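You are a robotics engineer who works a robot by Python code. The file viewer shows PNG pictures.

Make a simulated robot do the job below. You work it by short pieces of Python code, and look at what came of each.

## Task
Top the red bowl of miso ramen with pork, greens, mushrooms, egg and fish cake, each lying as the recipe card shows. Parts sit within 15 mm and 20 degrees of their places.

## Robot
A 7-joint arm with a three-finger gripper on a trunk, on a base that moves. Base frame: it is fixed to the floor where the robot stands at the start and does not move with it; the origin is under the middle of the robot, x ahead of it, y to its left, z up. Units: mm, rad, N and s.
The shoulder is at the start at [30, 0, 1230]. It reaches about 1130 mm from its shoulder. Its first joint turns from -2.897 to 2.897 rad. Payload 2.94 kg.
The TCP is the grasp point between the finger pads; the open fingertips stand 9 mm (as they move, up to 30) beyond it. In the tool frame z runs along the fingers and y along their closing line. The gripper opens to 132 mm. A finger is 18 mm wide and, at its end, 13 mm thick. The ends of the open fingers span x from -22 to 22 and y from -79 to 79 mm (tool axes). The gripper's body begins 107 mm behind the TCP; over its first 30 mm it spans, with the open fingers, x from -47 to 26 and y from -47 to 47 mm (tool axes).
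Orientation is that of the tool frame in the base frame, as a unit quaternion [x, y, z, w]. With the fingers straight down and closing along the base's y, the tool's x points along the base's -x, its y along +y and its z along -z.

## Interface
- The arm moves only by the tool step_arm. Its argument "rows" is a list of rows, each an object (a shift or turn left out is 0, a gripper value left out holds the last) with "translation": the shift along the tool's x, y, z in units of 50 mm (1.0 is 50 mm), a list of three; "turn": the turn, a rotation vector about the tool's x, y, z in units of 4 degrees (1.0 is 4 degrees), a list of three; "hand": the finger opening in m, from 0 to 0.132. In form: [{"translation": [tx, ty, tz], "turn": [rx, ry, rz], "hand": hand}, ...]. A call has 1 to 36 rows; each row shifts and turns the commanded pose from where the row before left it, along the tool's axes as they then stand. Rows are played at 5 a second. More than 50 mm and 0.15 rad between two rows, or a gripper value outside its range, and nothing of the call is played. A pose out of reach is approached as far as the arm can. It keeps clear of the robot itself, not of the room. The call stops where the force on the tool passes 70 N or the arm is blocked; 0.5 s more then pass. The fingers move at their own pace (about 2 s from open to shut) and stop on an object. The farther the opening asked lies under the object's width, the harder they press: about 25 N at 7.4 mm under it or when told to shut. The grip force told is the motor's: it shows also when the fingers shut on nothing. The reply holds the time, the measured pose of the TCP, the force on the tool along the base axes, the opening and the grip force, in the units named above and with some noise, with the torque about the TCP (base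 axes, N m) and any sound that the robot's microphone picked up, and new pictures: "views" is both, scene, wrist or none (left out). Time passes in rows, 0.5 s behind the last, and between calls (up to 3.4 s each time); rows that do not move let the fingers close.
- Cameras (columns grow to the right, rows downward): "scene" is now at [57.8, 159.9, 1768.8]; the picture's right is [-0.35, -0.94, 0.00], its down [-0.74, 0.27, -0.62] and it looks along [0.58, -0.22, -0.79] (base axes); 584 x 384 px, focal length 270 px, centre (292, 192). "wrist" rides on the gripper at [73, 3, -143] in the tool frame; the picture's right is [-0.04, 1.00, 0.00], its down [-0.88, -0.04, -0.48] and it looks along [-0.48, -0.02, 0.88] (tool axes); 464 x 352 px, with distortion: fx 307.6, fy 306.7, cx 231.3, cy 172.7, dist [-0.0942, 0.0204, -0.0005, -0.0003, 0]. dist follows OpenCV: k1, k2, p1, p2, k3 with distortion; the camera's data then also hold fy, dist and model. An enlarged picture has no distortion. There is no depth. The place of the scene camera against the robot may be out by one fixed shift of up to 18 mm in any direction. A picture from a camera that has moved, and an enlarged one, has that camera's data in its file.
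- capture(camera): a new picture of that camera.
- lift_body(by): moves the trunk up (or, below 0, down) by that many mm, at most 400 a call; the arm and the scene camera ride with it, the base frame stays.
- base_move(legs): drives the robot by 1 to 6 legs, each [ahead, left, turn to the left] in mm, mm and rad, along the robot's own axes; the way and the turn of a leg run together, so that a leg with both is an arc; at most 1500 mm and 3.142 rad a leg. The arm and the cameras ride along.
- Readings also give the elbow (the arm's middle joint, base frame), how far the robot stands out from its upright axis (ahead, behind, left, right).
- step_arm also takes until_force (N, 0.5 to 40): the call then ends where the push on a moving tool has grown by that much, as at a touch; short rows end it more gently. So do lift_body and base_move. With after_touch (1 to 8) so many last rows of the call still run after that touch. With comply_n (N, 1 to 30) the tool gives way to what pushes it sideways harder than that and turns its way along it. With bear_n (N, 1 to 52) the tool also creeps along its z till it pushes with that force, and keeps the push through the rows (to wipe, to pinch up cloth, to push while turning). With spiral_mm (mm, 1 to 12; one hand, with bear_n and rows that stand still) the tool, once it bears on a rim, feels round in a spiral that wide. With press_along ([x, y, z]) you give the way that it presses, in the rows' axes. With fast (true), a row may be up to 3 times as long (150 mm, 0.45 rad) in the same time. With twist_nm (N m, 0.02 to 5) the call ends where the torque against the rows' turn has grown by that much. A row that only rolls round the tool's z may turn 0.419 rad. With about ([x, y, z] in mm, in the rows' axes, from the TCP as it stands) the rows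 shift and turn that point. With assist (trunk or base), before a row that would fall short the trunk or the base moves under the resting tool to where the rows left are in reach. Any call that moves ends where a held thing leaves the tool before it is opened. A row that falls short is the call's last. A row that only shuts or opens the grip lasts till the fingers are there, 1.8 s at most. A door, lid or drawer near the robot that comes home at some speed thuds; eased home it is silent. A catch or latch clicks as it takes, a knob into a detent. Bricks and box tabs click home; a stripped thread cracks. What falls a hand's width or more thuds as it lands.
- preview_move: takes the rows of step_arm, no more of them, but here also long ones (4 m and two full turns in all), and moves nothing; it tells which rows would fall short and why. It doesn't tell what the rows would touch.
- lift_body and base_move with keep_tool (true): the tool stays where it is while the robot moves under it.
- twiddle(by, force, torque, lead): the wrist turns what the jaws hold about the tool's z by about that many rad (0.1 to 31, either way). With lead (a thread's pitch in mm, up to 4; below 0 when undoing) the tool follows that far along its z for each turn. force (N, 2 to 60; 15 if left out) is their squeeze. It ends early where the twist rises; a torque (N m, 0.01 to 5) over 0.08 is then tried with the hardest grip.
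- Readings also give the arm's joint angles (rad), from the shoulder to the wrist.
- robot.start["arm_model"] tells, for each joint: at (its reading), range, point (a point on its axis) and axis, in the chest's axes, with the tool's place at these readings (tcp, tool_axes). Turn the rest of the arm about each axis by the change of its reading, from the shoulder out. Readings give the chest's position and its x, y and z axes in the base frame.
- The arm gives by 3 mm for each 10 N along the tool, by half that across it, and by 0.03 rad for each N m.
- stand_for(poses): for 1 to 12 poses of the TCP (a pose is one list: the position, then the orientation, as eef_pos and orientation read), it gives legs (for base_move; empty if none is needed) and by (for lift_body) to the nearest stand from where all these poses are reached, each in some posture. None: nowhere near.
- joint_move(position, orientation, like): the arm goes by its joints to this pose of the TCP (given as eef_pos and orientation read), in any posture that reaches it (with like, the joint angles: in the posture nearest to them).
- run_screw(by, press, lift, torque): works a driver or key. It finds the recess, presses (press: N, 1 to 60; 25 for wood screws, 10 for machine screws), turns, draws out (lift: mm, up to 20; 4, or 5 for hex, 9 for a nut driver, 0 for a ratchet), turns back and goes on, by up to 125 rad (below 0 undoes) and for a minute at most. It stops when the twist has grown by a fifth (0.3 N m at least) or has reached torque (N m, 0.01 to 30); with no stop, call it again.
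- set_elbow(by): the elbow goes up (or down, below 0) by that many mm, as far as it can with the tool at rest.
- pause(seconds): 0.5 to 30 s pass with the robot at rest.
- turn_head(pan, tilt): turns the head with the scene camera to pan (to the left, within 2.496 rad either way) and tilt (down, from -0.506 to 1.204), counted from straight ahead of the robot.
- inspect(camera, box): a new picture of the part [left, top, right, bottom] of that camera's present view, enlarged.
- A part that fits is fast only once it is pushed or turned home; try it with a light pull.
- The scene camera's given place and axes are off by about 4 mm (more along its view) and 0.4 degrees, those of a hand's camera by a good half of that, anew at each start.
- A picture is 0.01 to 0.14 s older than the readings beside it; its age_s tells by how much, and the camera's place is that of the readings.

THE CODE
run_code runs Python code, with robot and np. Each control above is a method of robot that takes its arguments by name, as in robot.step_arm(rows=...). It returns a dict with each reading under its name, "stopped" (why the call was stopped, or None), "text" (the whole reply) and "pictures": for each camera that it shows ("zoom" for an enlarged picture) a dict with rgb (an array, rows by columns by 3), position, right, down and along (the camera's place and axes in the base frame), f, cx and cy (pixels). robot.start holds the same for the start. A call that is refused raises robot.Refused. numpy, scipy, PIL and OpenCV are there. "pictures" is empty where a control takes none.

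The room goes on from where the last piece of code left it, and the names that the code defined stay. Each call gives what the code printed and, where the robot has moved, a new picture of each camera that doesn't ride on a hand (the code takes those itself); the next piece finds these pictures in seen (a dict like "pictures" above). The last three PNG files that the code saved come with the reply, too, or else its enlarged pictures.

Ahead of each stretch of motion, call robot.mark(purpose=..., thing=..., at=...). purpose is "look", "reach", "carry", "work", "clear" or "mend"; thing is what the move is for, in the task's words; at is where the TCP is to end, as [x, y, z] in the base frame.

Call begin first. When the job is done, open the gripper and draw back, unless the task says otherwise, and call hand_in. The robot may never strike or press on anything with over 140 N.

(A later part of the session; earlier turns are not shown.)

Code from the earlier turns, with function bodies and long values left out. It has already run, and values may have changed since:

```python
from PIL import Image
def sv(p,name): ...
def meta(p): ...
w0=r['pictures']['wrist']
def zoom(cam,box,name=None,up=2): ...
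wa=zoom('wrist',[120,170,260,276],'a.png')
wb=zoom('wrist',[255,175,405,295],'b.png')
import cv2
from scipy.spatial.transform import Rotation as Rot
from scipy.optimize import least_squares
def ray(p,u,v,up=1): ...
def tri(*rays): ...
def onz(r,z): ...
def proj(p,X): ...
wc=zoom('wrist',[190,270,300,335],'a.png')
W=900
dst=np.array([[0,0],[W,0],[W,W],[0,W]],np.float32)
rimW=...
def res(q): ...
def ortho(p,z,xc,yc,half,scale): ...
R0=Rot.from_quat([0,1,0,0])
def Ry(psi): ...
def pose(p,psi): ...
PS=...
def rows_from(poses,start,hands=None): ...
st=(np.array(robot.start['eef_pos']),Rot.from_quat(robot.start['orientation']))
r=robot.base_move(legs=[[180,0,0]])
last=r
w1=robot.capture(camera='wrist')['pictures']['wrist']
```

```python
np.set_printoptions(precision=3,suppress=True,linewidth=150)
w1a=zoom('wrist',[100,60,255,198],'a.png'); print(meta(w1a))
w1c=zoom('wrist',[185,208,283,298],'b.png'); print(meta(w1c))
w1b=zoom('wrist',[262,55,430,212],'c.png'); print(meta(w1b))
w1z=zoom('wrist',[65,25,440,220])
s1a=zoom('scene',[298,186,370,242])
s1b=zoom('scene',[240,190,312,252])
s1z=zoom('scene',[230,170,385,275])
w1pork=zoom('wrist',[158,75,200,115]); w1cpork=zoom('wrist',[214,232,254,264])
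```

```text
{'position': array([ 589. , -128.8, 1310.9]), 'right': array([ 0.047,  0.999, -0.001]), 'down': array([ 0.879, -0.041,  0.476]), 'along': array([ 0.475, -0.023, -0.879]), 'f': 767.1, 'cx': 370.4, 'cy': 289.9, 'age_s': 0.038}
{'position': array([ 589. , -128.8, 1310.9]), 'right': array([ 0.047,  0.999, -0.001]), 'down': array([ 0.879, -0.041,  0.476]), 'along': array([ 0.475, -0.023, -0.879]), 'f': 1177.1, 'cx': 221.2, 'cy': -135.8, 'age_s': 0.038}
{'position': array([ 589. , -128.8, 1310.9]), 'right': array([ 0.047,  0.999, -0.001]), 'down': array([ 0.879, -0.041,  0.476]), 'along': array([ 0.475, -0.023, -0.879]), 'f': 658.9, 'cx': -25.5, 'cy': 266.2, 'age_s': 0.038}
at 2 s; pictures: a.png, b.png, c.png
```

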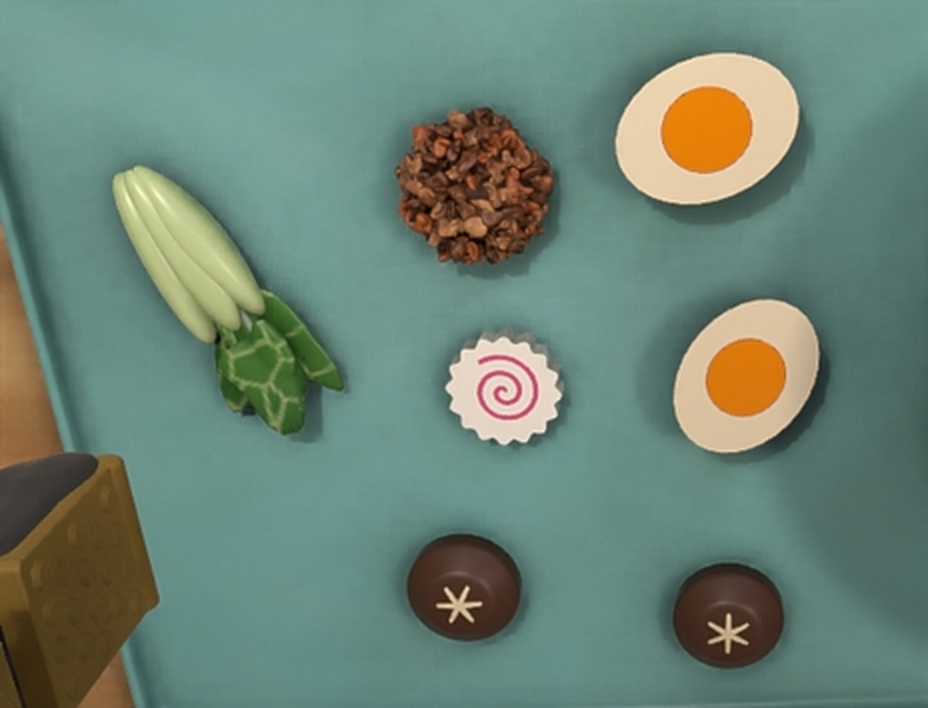

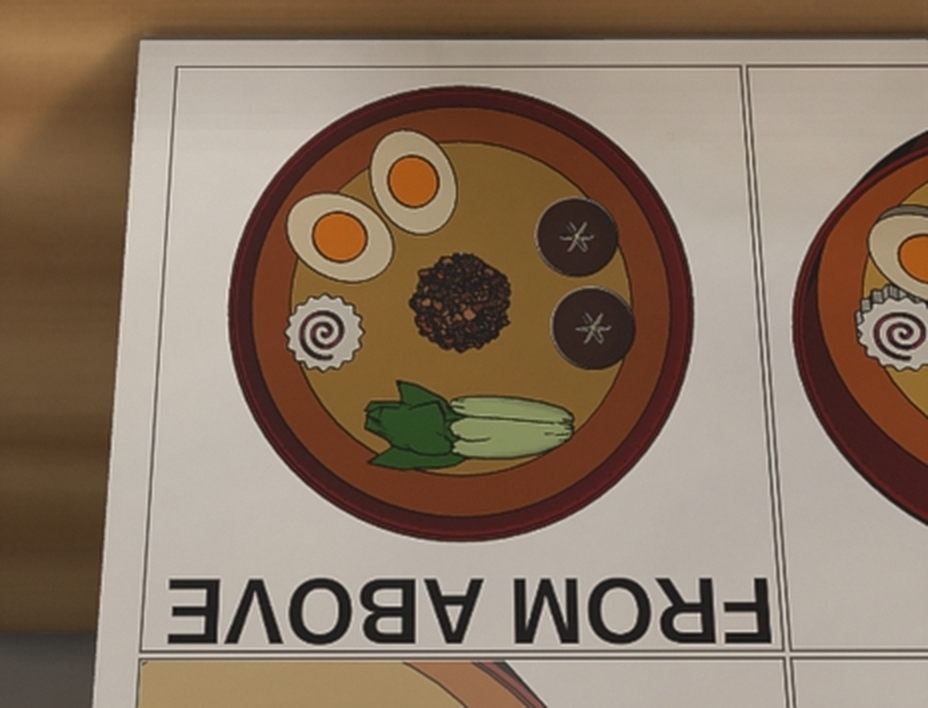

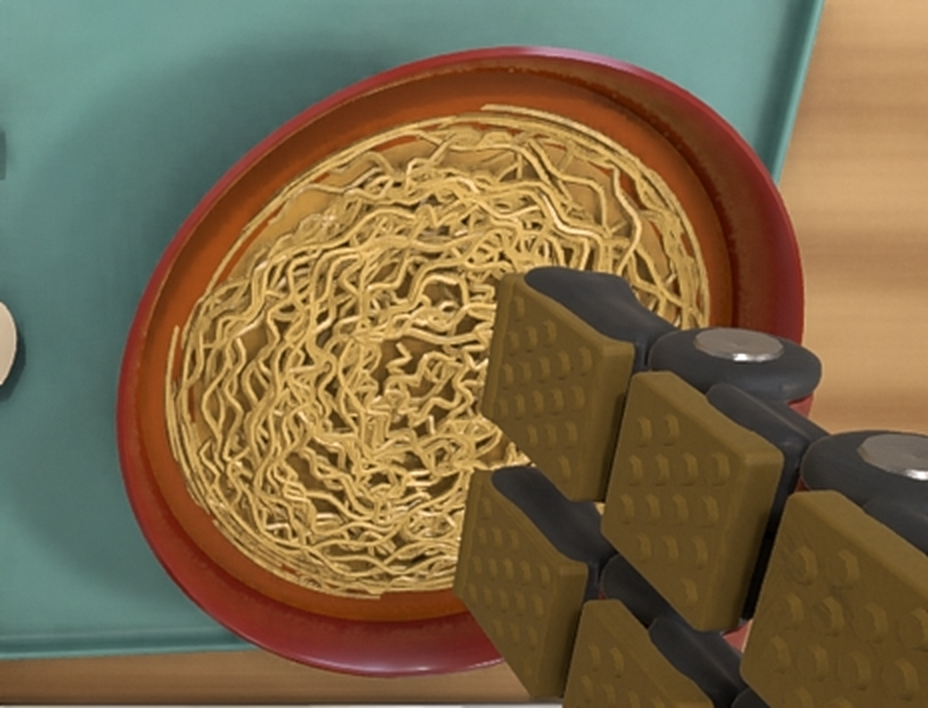

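```python
F={'m1':((745,617),(728,633)),'m2':((446,589),(459,605)),'eggfar':((767.5,379),(745.5,377)),'eggnear':((727.5,152),(707,129.5)),'leaf':((320,373),(343,390)),'stem':((97,171),(131,169)),'porkpiece':((475,247),(476,226)),'spiralend':((473,352),(479,362)),'leaftop':((260,423),(288,433)),'stemend':((231,307),(256,314))}
for k,(a,b) in F.items():
    X,e=tri(ray(wa,*a,2),ray(w1a,*b,2)); print(k,X,round(e[0],2))
print('card br',tri(ray(wc,89,179,2),ray(w1c,139,40,2)))
for k,a,b in (('n1',(158,306),(177,327)),('n2',(485,110),(483,107)),('n3',(412,554),(380,596)),('n4',(398,326),(398,345))):
    print(k,tri(ray(wb,*a,2),ray(w1b,*b,2)))
rimW1=[(116,420),(135,315),(190,215),(270,135),(380,73),(510,46),(620,62),(720,120),(780,200),(804,300),(130,510),(180,595),(260,652),(380,676),(480,668)]
def res(q):
    out=[]
    for p,L in ((w1b,rimW1),(wb,rimW)):
        for u in L:
            X=onz(ray(p,*u,2),q[2]); out.append(np.hypot(X[0]-q[0],X[1]-q[1])-q[3])
    return out
s=least_squares(res,[770,50,900,110]); print(s.x, np.std(s.fun))
# noodle heights by plane sweep
from scipy.ndimage import uniform_filter, gaussian_filter
def sweep(p,q,zs,xc,yc,half,scale=2,win=31):
    S=[]
    for z in zs:
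        a=ortho(p,z,xc,yc,half,scale).astype(float).mean(-1); b=ortho(q,z,xc,yc,half,scale).astype(float).mean(-1)
        a-=gaussian_filter(a,5); b-=gaussian_filter(b,5)
        S.append(uniform_filter(a*b,win)/np.sqrt(np.abs(uniform_filter(a*a,win)*uniform_filter(b*b,win))+1e-6))
    S=np.array(S); return np.array(zs)[S.argmax(0)],S.max(0)
Z,C=sweep(wb,w1b,np.arange(870,925,1.),770,28,90)
print(np.where(C>0.4,Z,0)[20::32,20::32])
src=np.array([[783,650],[140,651],[176,66],[741,66]],np.float32); src=(src+0.5)/2-0.5
H=cv2.getPerspectiveTransform(src,dst)
rc=cv2.warpPerspective(np.asarray(w1c['rgb']).astype('uint8'),H,(W,W),flags=cv2.INTER_CUBIC)
m=((rc[...,1]<90)).astype('uint8'); m[:115]=0
cs,_=cv2.findContours(m,cv2.RETR_EXTERNAL,cv2.CHAIN_APPROX_NONE)
c=max(cs,key=cv2.contourArea); x,y,w,h=cv2.boundingRect(c); print(cv2.fitEllipse(c))
A=np.array([[800/w,0,450-(x+w/2-0.5)*800/w],[0,800/h,450-(y+h/2-0.5)*800/h],[0,0,1]]); HC=A@H
rc2=cv2.warpPerspective(np.asarray(w1c['rgb']).astype('uint8'),A@H,(900,900),flags=cv2.INTER_CUBIC)
plan=np.clip(rc2.astype(float)*1.4,0,255).astype('uint8'); Image.fromarray(plan).save('a.png')
Image.fromarray(ortho(w1a,850,780,-210,125,4)).save('b.png')
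Image.fromarray(ortho(w1z,835,770,-80,330,1.6)).save('c.png')
```

```text
m1 [ 847.233 -144.529  869.55 ] 1.24
m2 [ 831.695 -232.421  870.538] 1.2
eggfar [ 756.283 -134.552  871.696] 1.18
eggnear [ 682.165 -142.132  871.402] 1.01
leaf [ 759.539 -261.549  858.633] 0.86
stem [ 687.478 -310.478  861.751] 0.87
porkpiece [ 704.465 -209.262  878.397] 0.96
spiralend [ 750.972 -216.729  862.391] 1.07
leaftop [ 769.476 -278.387  867.731] 0.92
stemend [ 731.979 -281.774  863.679] 1.26
card br (array([ 916.4  , -215.625,  853.903]), [np.float64(1.3097591063599712), np.float64(1.3097591063600473)])
n1 (array([737.236, -60.808, 902.659]), [np.float64(1.294979603491606), np.float64(1.2949796034915675)])
n2 (array([672.395,  28.461, 901.879]), [np.float64(1.0001465110491066), np.float64(1.0001465110492909)])
n3 (array([847.159,  22.536, 897.034]), [np.float64(5.521980461297872), np.float64(5.521980461297804)])
n4 (array([746.281,  10.861, 904.238]), [np.float64(1.0787952504878082), np.float64(1.0787952504878116)])
[758.974  23.379 922.241 106.398] 1.0579466080269895
[[  0.   0.   0.   0. 923. 903. 902. 901. 899. 919. 918.]
 [  0.   0.   0.   0.   0.   0. 905.   0. 900. 899. 916.]
 [  0.   0.   0.   0.   0.   0.   0.   0.   0. 899. 895.]
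 [  0.   0.   0.   0.   0.   0.   0. 904.   0.   0.   0.]
 [  0.   0.   0.   0.   0.   0.   0.   0.   0.   0.   0.]
 [  0.   0.   0.   0.   0.   0.   0.   0.   0.   0.   0.]
 [  0.   0.   0.   0.   0.   0.   0.   0.   0.   0.   0.]
 [  0.   0.   0.   0.   0.   0.   0.   0.   0.   0.   0.]
 [  0.   0.   0.   0.   0.   0.   0.   0.   0.   0. 874.]
 [  0.   0.   0.   0.   0.   0.   0.   0.   0. 909. 911.]
 [  0.   0.   0.   0.   0.   0.   0. 884. 885. 909. 916.]]
((449.05474853515625, 508.5401306152344), (699.7449951171875, 714.2039184570312), 3.552736520767212)
at 2 s; pictures: a.png, b.png, c.png
```

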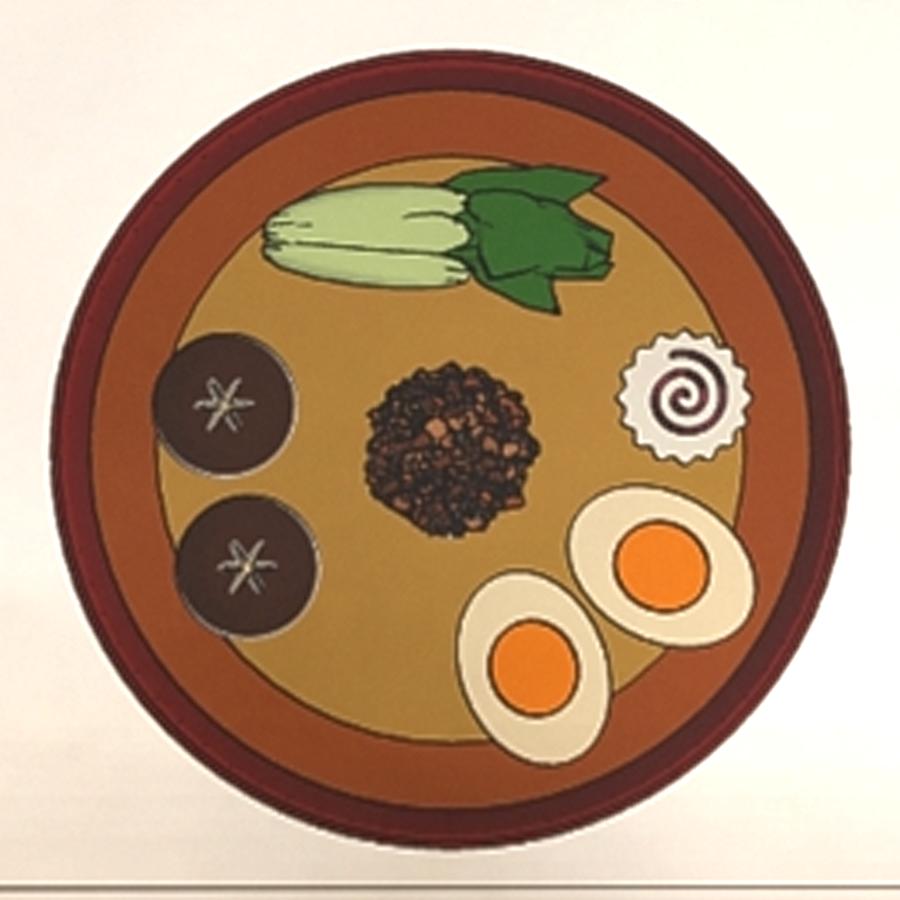

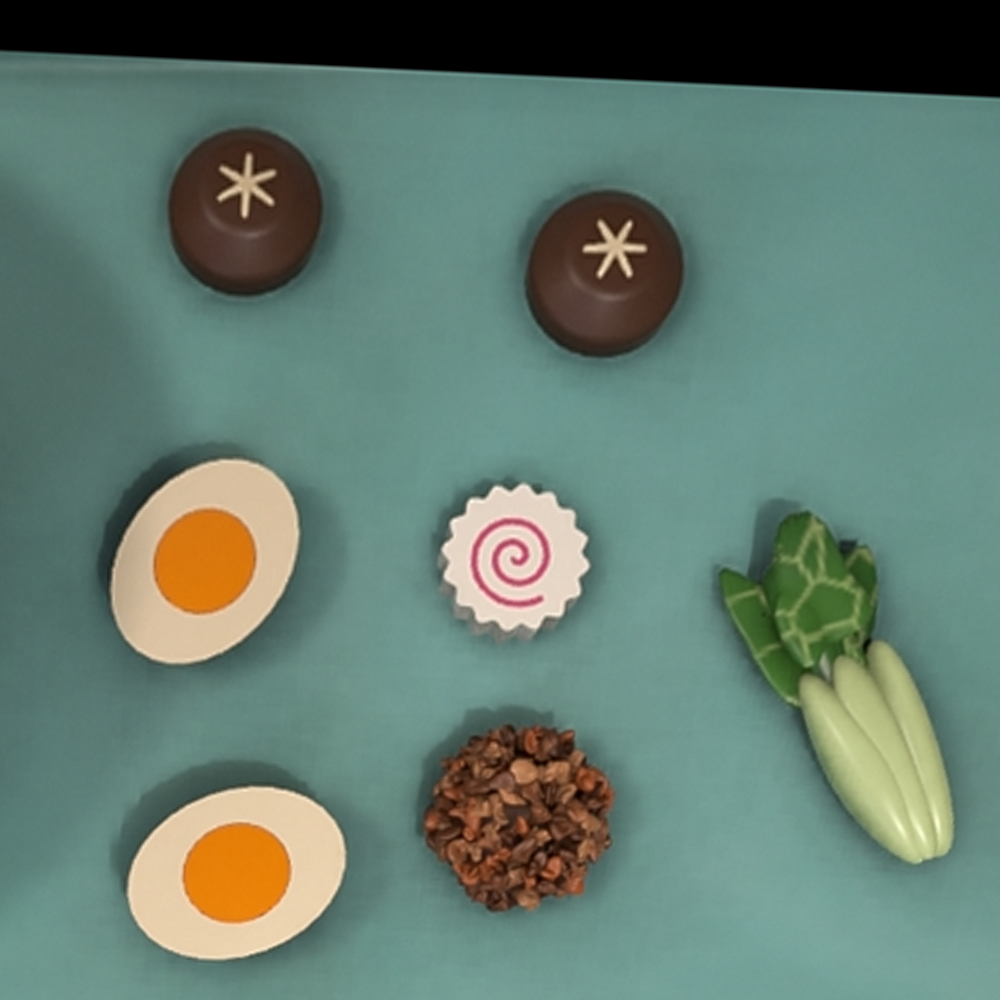

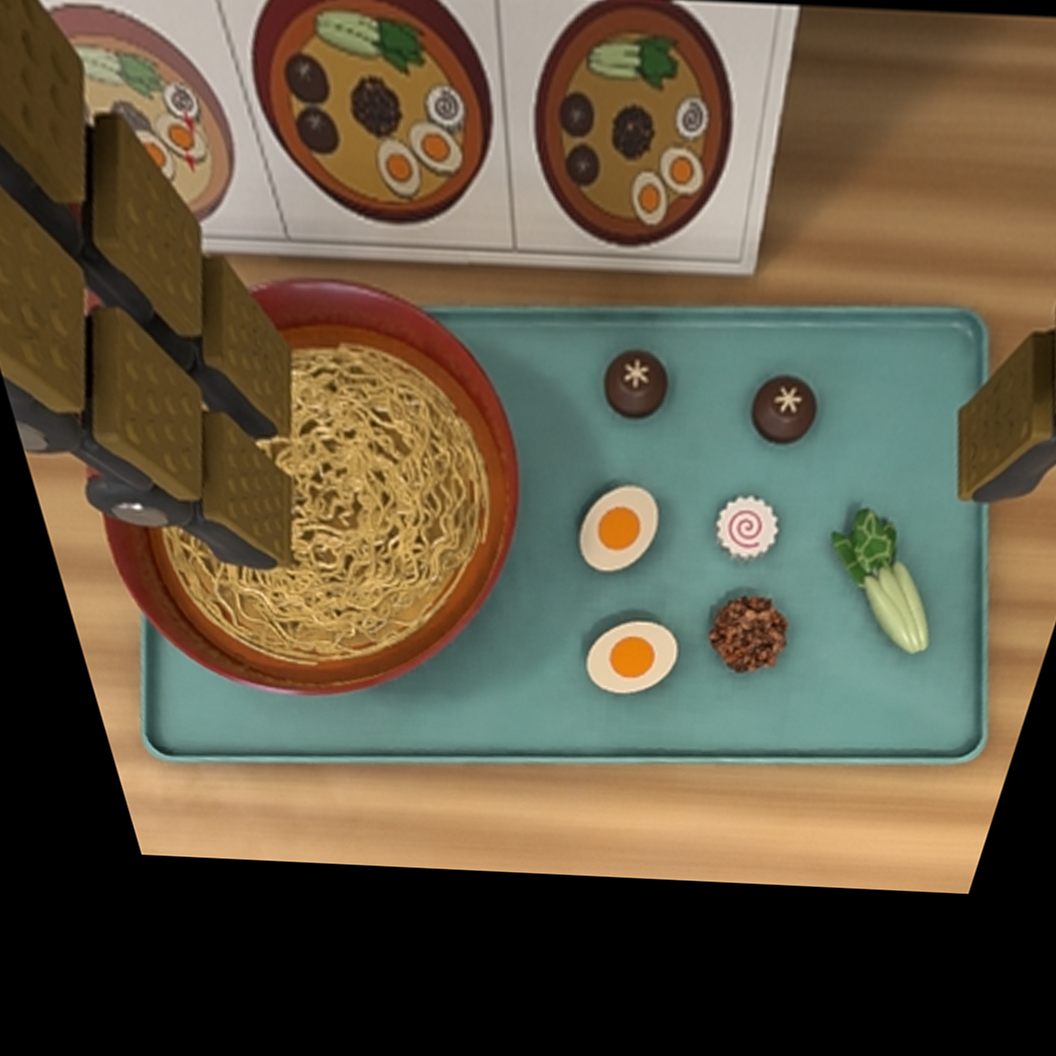

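```python
def cur(r=None):
    r=r or last
    return np.array(r['eef_pos'],float),Rot.from_quat(r['orientation'])
def yaw_of(R):
    y=R.apply([0,1,0]); return np.degrees(np.arctan2(-y[0],y[1]))
PSI=[0.0]
def cur_psi():
    a=yaw_of(cur()[1]); return a+360*np.round((PSI[0]-a)/360)
def plan_path(wps,blend=30,vmax=42,wmax=7.8,acc=0.34):
    # wps: list of (x,y,z,psi); rounded corners, eased start and stop
    k=vmax/wmax
    P=np.array([list(cur()[0])+[cur_psi()]]+[list(w) for w in wps],float); P[:,3]*=k
    pts=[P[0]]
    for i in range(1,len(P)-1):
        a,b=P[i-1]-P[i],P[i+1]-P[i]; la,lb=np.linalg.norm(a),np.linalg.norm(b)
        A=P[i]+a/la*min(blend,la*0.45); B=P[i]+b/lb*min(blend*1.5,lb*0.45)
        for t in np.linspace(0,1,15): pts.append((1-t)**2*A+2*t*(1-t)*P[i]+t*t*B)
    pts.append(P[-1]); pts=np.array(pts); d=np.diff(pts,axis=0)
    s=np.r_[0,np.cumsum(np.maximum(np.linalg.norm(d[:,:3],axis=1),np.abs(d[:,3])))]
    n=1
    while True:
        i=np.arange(n); v=np.minimum(1,np.minimum((i+0.7)*acc,(n-i-0.4)*acc))*vmax
        if v.sum()>=s[-1]: break
        n+=1
    ss=np.cumsum(v)/v.sum()*s[-1]
    Q=np.stack([np.interp(ss,s,pts[:,j]) for j in range(4)],1); Q[:,3]/=k
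    return Q
def show(r):
    p,R=cur(r); print('t',r['time'],'pos',p,'psi %.1f'%yaw_of(R),'zaxis',R.apply([0,0,1]),'F',r['force'],'w',r['gripper_width'],'gf',r['grasp_force'],'stop',r['stopped'],'j',r['joint angles'])
    for l in r['text'].split('\n'):
        if l.split(':')[0] not in ('time','eef_pos','orientation','force','wrist_torque','gripper_width','grasp_force','joint angles','elbow','trunk travel left (down, up)','robot x, y, heading','stands out','chest position','chest axes','head pan, tilt'): print('  >',l)
def go(wps,hand=None,hand_from=0,extra=(),kw={},**k):
    global last
    Q=plan_path(wps,**k)
    hands=[hand if i>=hand_from else None for i in range(len(Q))]
    rows=rows_from([(q[:3],Ry(q[3])) for q in Q],cur(),hands)+list(extra)
    assert len(rows)<=36,len(rows)
    pv=robot.preview_move(rows=rows)['text']
    assert 'every row is in reach' in pv,pv
    last=robot.step_arm(rows=rows,**kw); PSI[0]=Q[-1,3]
    print(len(rows),'rows; aim',Q[-1]); show(last); return last
def wrist(name=None):
    p=robot.capture(camera='wrist')['pictures']['wrist']
    if name: Image.fromarray(p['rgb']).resize((928,704),Image.LANCZOS).save(name)
    return p
r1=last
robot.mark(purpose='reach',thing='greens',at=[716,-293,945])
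go([(716,-293,945,23)],hand=50)
r2=last
w2=wrist('a.png'); print(meta(w2))
w2a=zoom('wrist',[140,60,330,205],'b.png')
w2z=zoom('wrist',[0,0,464,352])
w2b=zoom('wrist',[290,40,464,260])
s2=zoom('scene',[320,160,395,235],'c.png')
```

```text
10 rows; aim [ 716. -293.  945.   23.]
t 5.3 pos [ 715.1 -293.2  944.6] psi 23.1 zaxis [-0.002 -0.002 -1.   ] F [0.8, -0.4, 0.4] w 49.5 gf 0.1 stop None j [0.527, 0.44, 0.513, 1.569, 0.0, 0.616, -0.932]
  > joints allow a turn about the tool's z of: [3.84, -1.92]
{'position': array([ 647.9, -319. , 1088.2]), 'right': array([-0.348,  0.937,  0.001]), 'down': array([0.825, 0.306, 0.475]), 'along': array([ 0.445,  0.166, -0.88 ]), 'f': 307.6, 'cx': 231.3, 'cy': 172.7, 'fy': 306.7, 'dist': array([-0.094,  0.02 , -0.001, -0.   ,  0.   ]), 'model': 'radial', 'age_s': 0.042}
at 5 s; pictures: scene, a.png, b.png, c.png
```

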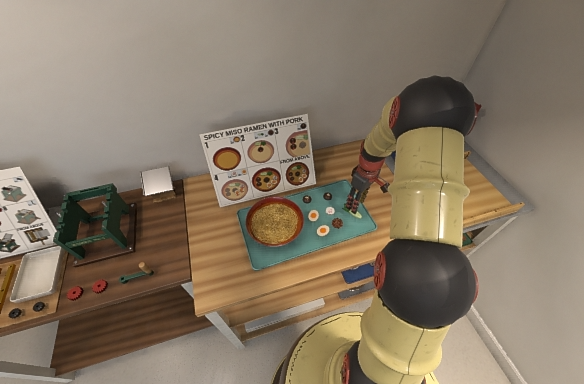

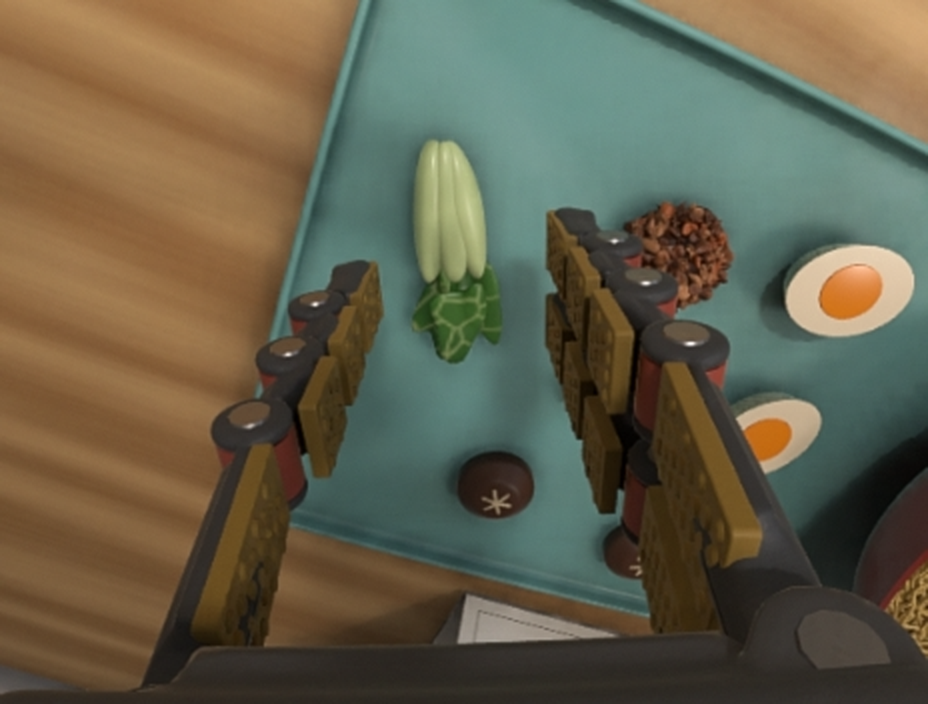

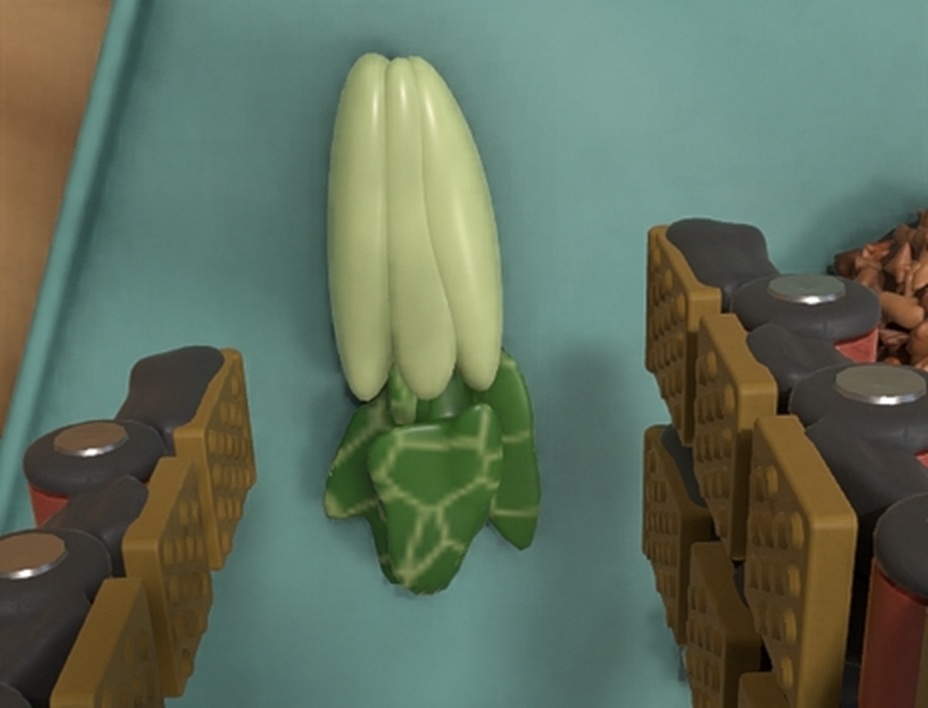

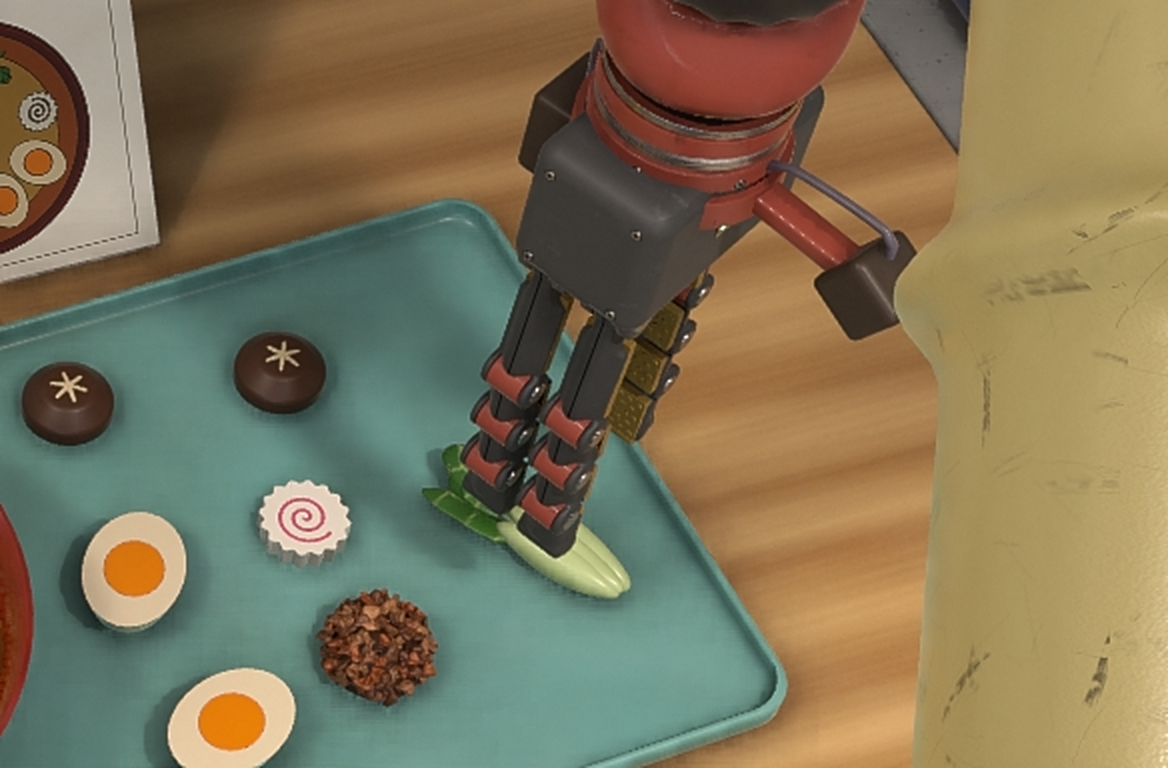

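```python
def tool_ray(r,rr):
    p,R=cur(r); o,d=rr; return R.inv().apply(o-p),R.inv().apply(d)
def fit_tip(r,pic,pts,w):
    mdl=[(9,-w/2),(-9,-w/2),(22,w/2),(4,w/2),(-4,w/2),(-22,w/2)]
    for z in (5,9,13) if w>100 else (24,27,30,33):
        P=np.array([onz(tool_ray(r,ray(pic,*u,2)),z)[:2] for u in pts]); print(z,P.round(1).tolist(), (P-mdl).mean(0))
fit_tip(r1,w1,[(218,298),(231,350),(712,230),(706,288),(702,320),(696,372)],132)
fit_tip(r2,w2a,[(243,350),(256,472),(647,230),(646,368),(644,430),(642,545)],49.5)
G={'leaf':(w2a,(523,549)),'stem':(w2a,(400,57)),'leaftop':(w2a,(425,594)),'stemend':(w2a,(481,390)),'m2':(w2,(496,502)),'eggnear':(w2,(850.5,291))}
for k,(p,u) in G.items():
    a,b=F[k]; ra,rb,rc_=ray(wa,*a,2),ray(w1a,*b,2),ray(p,*u,2)
    print(k,tri(rb,rc_)[0],round(tri(rb,rc_)[1][0],2),tri(ra,rb,rc_)[0],np.round(tri(ra,rb,rc_)[1],2))
Image.fromarray(ortho(w2a,860,728,-290,70,6)).save('a.png')
s2b=zoom('scene',[240,190,312,252],'b.png')
im=np.hstack([ortho(w1pork,872,695,-208,30,10), np.clip(cv2.resize(np.rot90(w1cpork['rgb'],2).copy(),None,fx=600/w1cpork['rgb'].shape[0],fy=600/w1cpork['rgb'].shape[0],interpolation=cv2.INTER_CUBIC)*1.8,0,255).astype('uint8')]); Image.fromarray(im).save('c.png')
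```

```text
5 [[10.1, -65.0], [-5.7, -64.9], [23.4, 63.7], [7.4, 64.3], [-2.0, 64.5], [-18.5, 65.2]] [ 2.467 -0.698]
9 [[8.4, -66.8], [-7.8, -66.8], [22.1, 65.3], [5.7, 66.0], [-4.0, 66.2], [-20.9, 66.9]] [ 0.566 -0.206]
13 [[6.7, -68.6], [-10.0, -68.6], [20.7, 67.0], [3.9, 67.6], [-6.0, 67.9], [-23.4, 68.5]] [-1.335  0.286]
24 [[10.4, -24.6], [-5.9, -24.8], [22.8, 23.8], [5.8, 24.0], [-2.4, 23.9], [-18.6, 23.9]] [ 2.004 -0.544]
27 [[9.3, -25.1], [-7.3, -25.2], [21.9, 24.2], [4.6, 24.4], [-3.8, 24.3], [-20.3, 24.3]] [ 0.745 -0.449]
30 [[8.2, -25.5], [-8.7, -25.7], [21.0, 24.6], [3.4, 24.8], [-5.1, 24.7], [-21.9, 24.7]] [-0.514 -0.353]
33 [[7.1, -26.0], [-10.1, -26.2], [20.1, 24.9], [2.2, 25.1], [-6.4, 25.0], [-23.5, 25.1]] [-1.773 -0.257]
leaf [ 759.73  -262.755  857.169] 0.42 [ 760.249 -262.225  856.67 ] [1.17 0.77 0.73]
stem [ 687.165 -311.587  861.369] 0.46 [ 687.503 -311.104  860.775] [1.21 0.68 0.86]
leaftop [ 767.984 -278.39   869.772] 0.74 [ 768.618 -278.042  868.506] [0.86 1.11 0.67]
stemend [ 730.771 -282.161  866.088] 0.54 [ 731.533 -281.679  863.972] [1.28 1.29 0.52]
m2 [ 832.282 -233.84   869.272] 0.24 [ 833.345 -233.073  868.076] [1.37 1.17 0.33]
eggnear [ 681.373 -143.159  872.144] 0.62 [ 681.694 -142.237  871.405] [1.19 1.01 0.87]
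at 5 s; pictures: a.png, b.png, c.png
```

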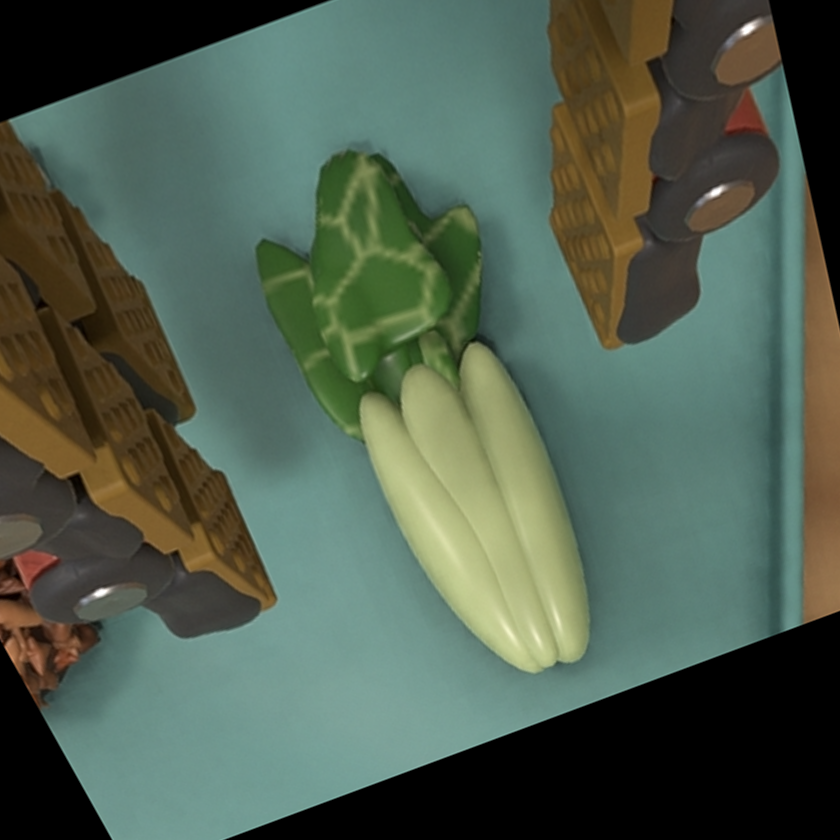

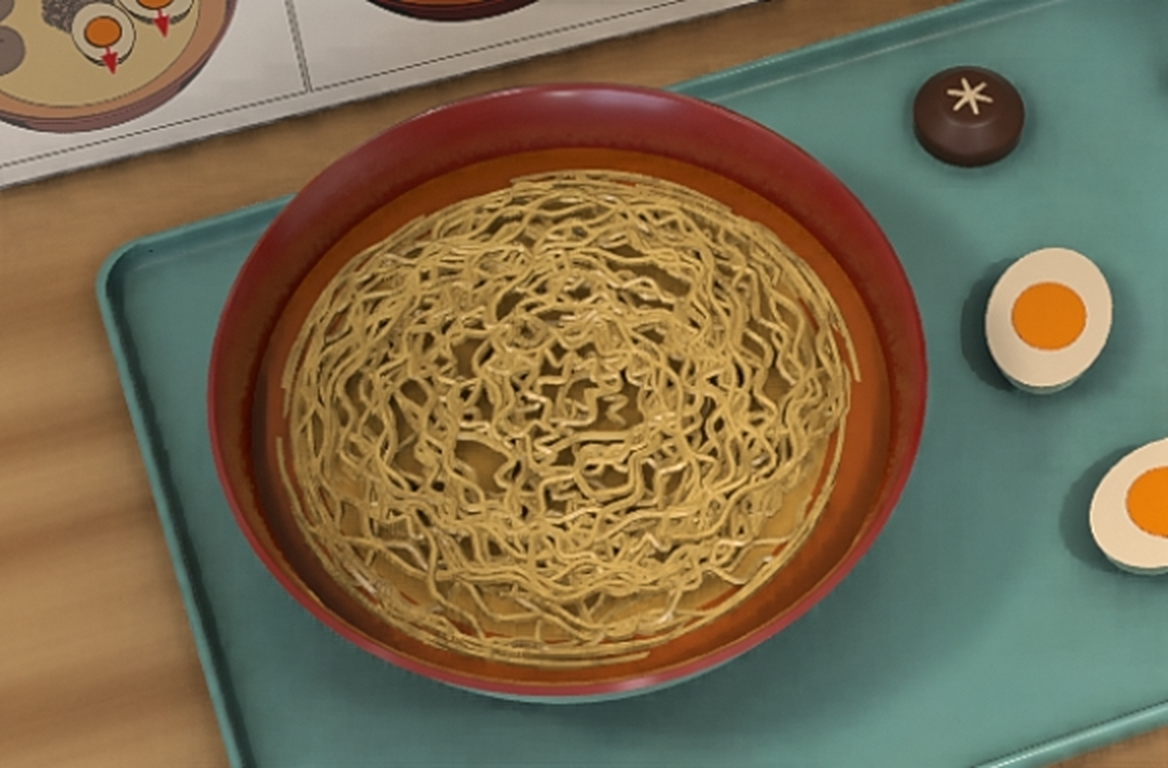

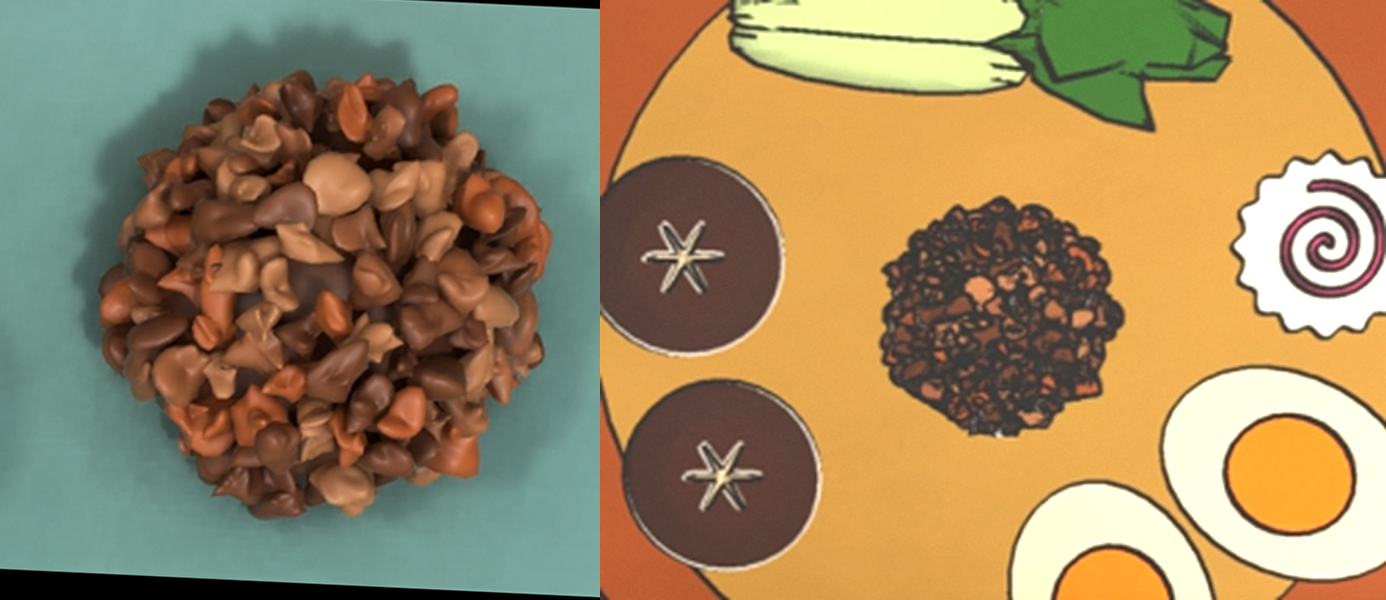

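```python
im=Image.fromarray(wa['rgb']).crop((205,145,295,225)).resize((900,800),Image.BICUBIC); im.save('a.png')
sf=zoom('scene',[322,204,338,218],'b.png'); print(meta(sf))
# card targets
g=plan.astype(int)
def blob(mask,seed):
    n,lab=cv2.connectedComponents(mask.astype('uint8')); m=(lab==lab[seed[1],seed[0]]).astype('uint8')
    cs,_=cv2.findContours(m,cv2.RETR_EXTERNAL,cv2.CHAIN_APPROX_NONE); return max(cs,key=len)
for sd in ((600,540),(500,610),(630,400)):
    print(cv2.fitEllipse(blob(g[...,2]>125,sd)))
o=ortho(w1a,871.5,720,-140,80,5).astype(int)
for X in ((756.3+17,-134.5),(682.2+17,-142)):
    sd=(int(400-(X[1]+140)*5),int(400-(X[0]-720)*5))
    e=cv2.fitEllipse(blob(o[...,0]-o[...,1]>0,sd)); print('egg',720-(e[0][1]-400)/5,-140-(e[0][0]-400)/5,np.array(e[1])/5,e[2])
# pork turn by correlation
a=ortho(w1pork,874,695,-208,30,10).astype(float)
b=np.array(Image.open('c.png'))[:,600:].astype(float)
def polar(im,c,R): return cv2.warpPolar(im.astype(np.float32),(40,180),c,R,cv2.INTER_LINEAR)
pb=polar(gaussian_filter(b[...,0],3),(401,317),108); pb-=pb.mean(0)
best=[]
for dx in range(-24,25,6):
  for dy in range(-24,25,6):
    pa=polar(gaussian_filter(a[...,0],6),(322+dx,302+dy),195); pa-=pa.mean(0); wgt=np.arange(40)
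    cc=[(np.roll(pa,k,0)*pb*wgt).sum()/np.sqrt((pa*pa*wgt).sum()*(pb*pb*wgt).sum()) for k in range(180)]
    best.append((round(max(cc),3),int(np.argmax(cc))*2,dx,dy))
print(sorted(best)[::-1][:8])
```

```text
{'position': array([ 244.4,  156.7, 1769. ]), 'right': array([-0.35 , -0.937,  0.   ]), 'down': array([-0.738,  0.276, -0.616]), 'along': array([ 0.577, -0.216, -0.788]), 'f': 4326.4, 'cx': -316.0, 'cy': -112.0, 'age_s': 0.033}
((661.55517578125, 566.3014526367188), (140.5878143310547, 194.34375), 120.22550964355469)
((533.3982543945312, 668.0021362304688), (140.30052185058594, 193.6600341796875), 159.51393127441406)
((684.246337890625, 396.86456298828125), (123.2061538696289, 124.0500259399414), 122.82270812988281)
egg 756.6429931640625 -135.62578735351562 [39.724 53.131] 36.30391311645508
egg 682.366796875 -143.32576904296874 [39.416 53.241] 70.33971405029297
[(np.float64(0.292), 46, 6, -18), (np.float64(0.286), 46, 12, -18), (np.float64(0.279), 46, 6, -12), (np.float64(0.278), 48, 12, -12), (np.float64(0.277), 46, 12, -24), (np.float64(0.277), 44, 6, -24), (np.float64(0.275), 46, 0, -18), (np.float64(0.264), 356, 12, -6)]
at 5 s; pictures: a.png, b.png
```

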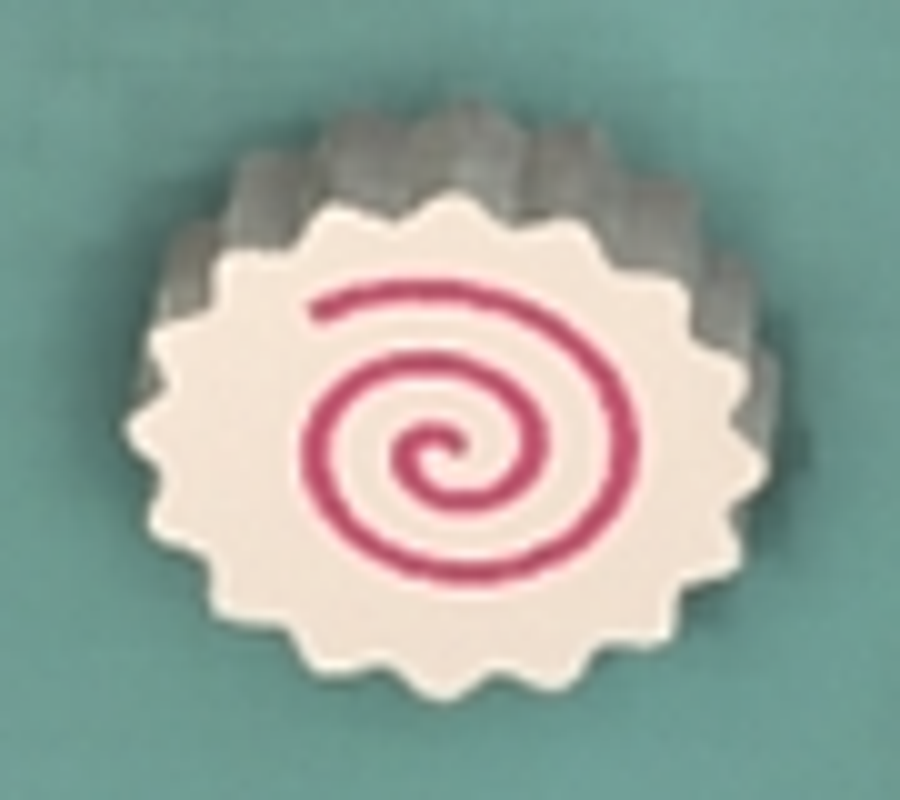

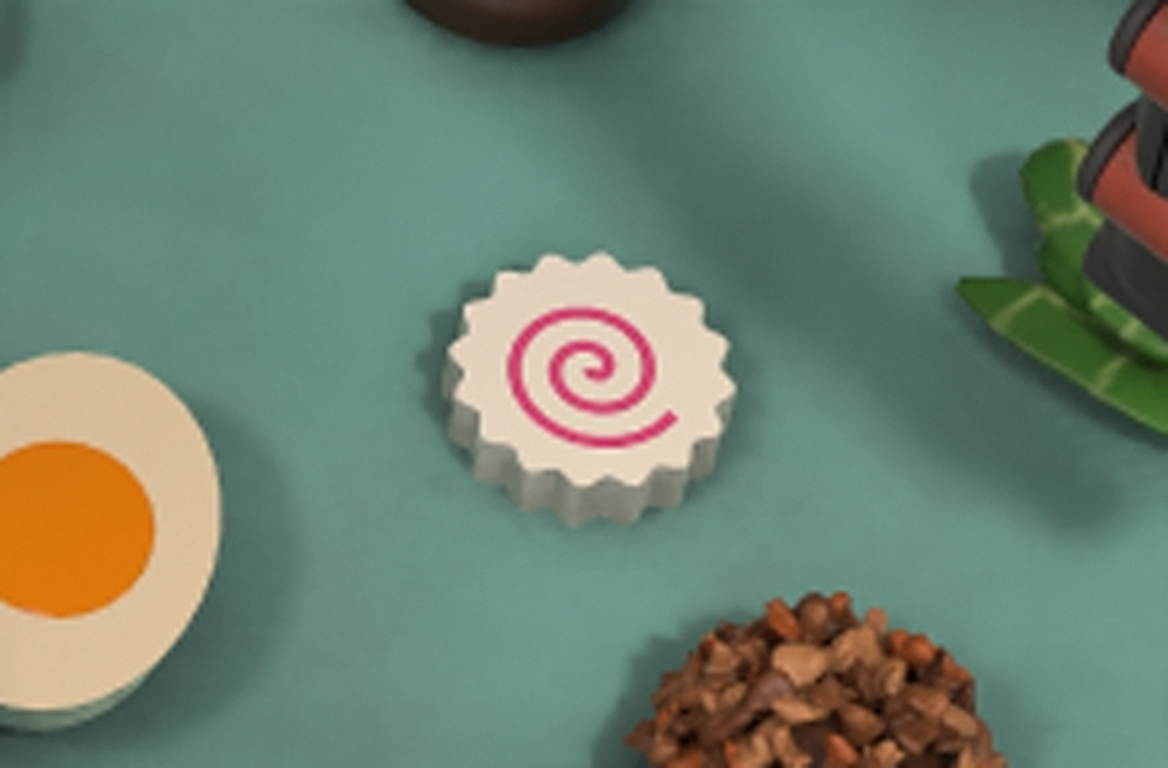

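```python
robot.mark(purpose='reach',thing='greens',at=[718,-298.5,886])
go([(718,-298.5,915,24),(718,-298.5,886,24)],vmax=25,extra=[{'hand':0.0235},{}])
w3=wrist('a.png'); r3=last
s3=zoom('scene',[325,180,385,235],'b.png')
```

```text
7 rows; aim [ 718.  -298.5  886.    24. ]
t 8.2 pos [ 720.  -297.7  886. ] psi 23.8 zaxis [ 0.002 -0.002 -1.   ] F [0.6, -0.2, 0.1] w 32.4 gf 24.9 stop None j [0.531, 0.538, 0.546, 1.517, 0.003, 0.534, -0.953]
  > mean force: [0.26, -0.02, 0.1]
  > joints allow a turn about the tool's z of: [3.84, -1.92]
at 8 s; pictures: scene, a.png, b.png
```

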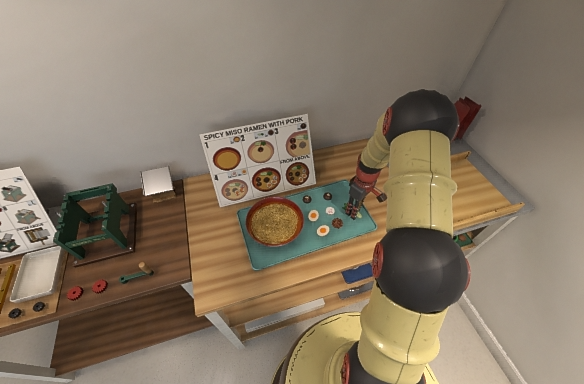

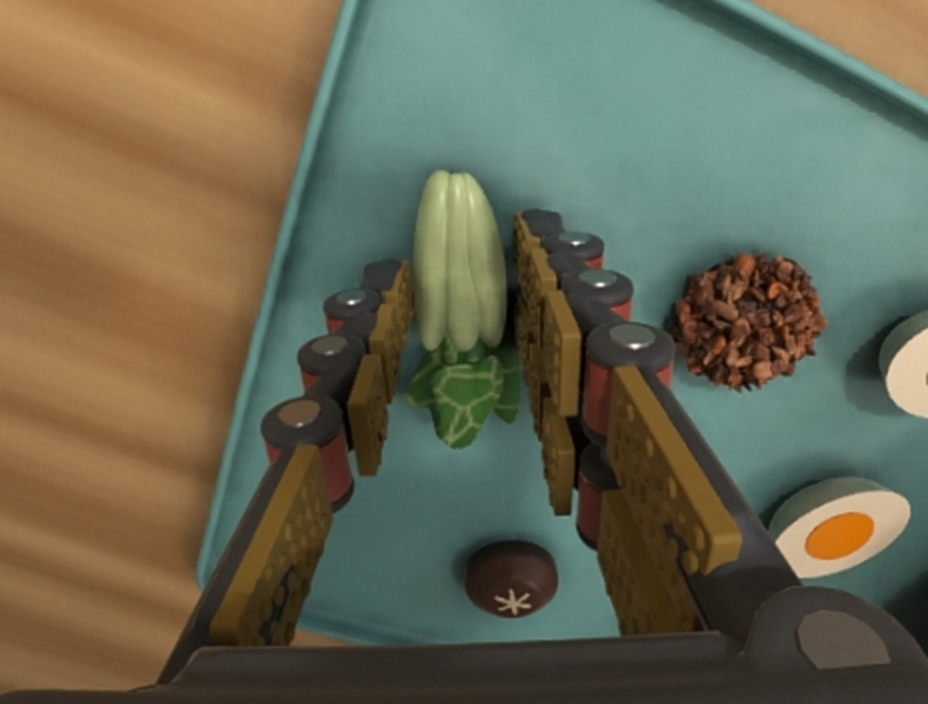

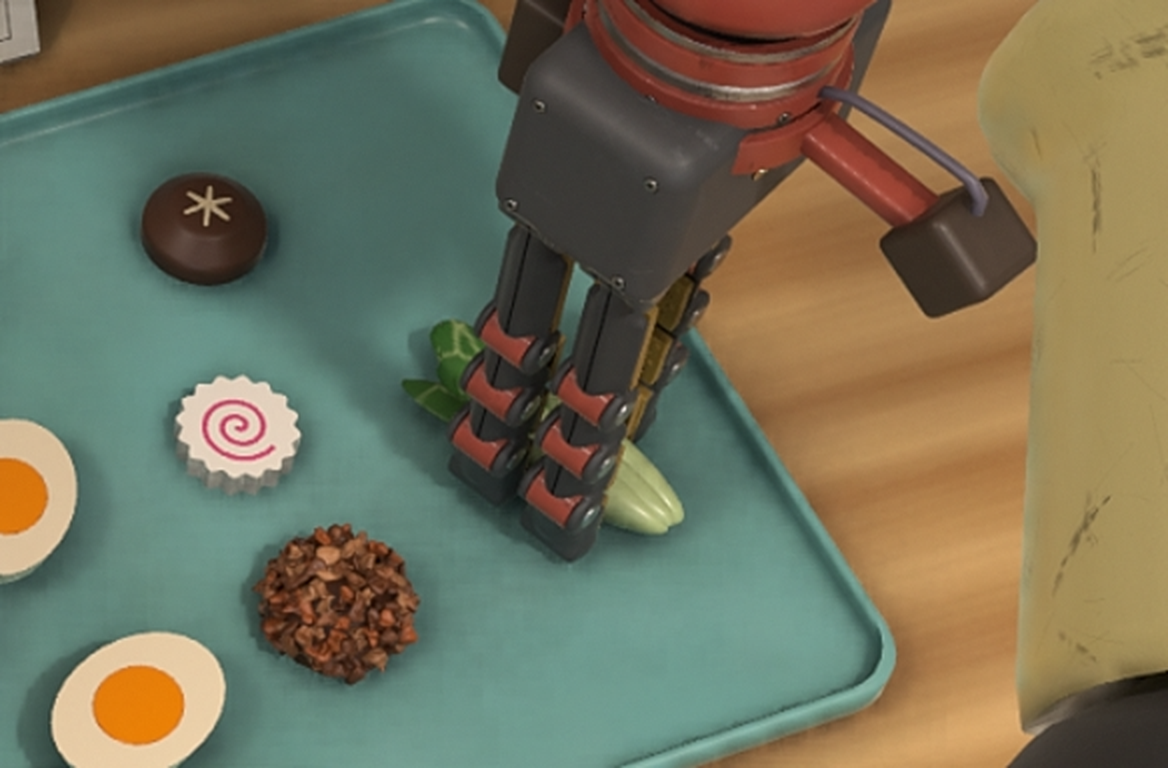

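```python
SC=0.265; BOWL=np.array([758.5,22.5]); LY=-1.0
def cardpt(u,v):
    a=np.radians(LY); d=np.array([(450-v)*SC,-(u-450)*SC]); return BOWL+np.array([[np.cos(a),-np.sin(a)],[np.sin(a),np.cos(a)]])@d
def to_tool(X,r=None):
    p,R=cur(r); return R.inv().apply(np.array(X)-p)
tip=to_tool(onz(ray(w3,452,172,2),861)); jn=to_tool(onz(ray(w3,461,350,2),864)); lt=to_tool(onz(ray(w3,459,447,2),869)); print(tip,jn,lt)
cen_t=tip+(jn-tip)/np.linalg.norm((jn-tip)[:2])*46.2
def tcp_for(target,off,psi): return np.array(target)-Ry(psi).apply([off[0],off[1],0])[:2]
psi=-90.5
T=tcp_for(cardpt(438,241),cen_t,psi); print(T)
robot.mark(purpose='carry',thing='greens',at=[float(T[0]),float(T[1]),935])
go([(720,-297.7,960,23.8),(T[0]-25,T[1]-130,1000,-65),(T[0],T[1],1000,psi),(T[0],T[1],970,psi)])
r4=last; w4=wrist('a.png'); w4z=zoom('wrist',[0,0,464,352])
s4=zoom('scene',[235,175,320,252],'b.png')
```

```text
[35.713 -1.991 24.95 ] [-18.017  -1.987  22.033] [-51.507  -4.154  17.089]
[816.011  35.183]
20 rows; aim [816.011  35.183 970.    -90.5  ]
t 13.2 pos [813.8  34.  971.7] psi -90.3 zaxis [ 0.     0.006 -1.   ] F [-0.6, -0.4, -0.9] w 32.4 gf 24.3 stop None j [-0.054, 0.436, 0.487, 1.524, 0.014, 0.689, 1.616]
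  > joints allow a turn about the tool's z of: [1.222, -4.538]
at 13 s; pictures: scene, a.png, b.png
```

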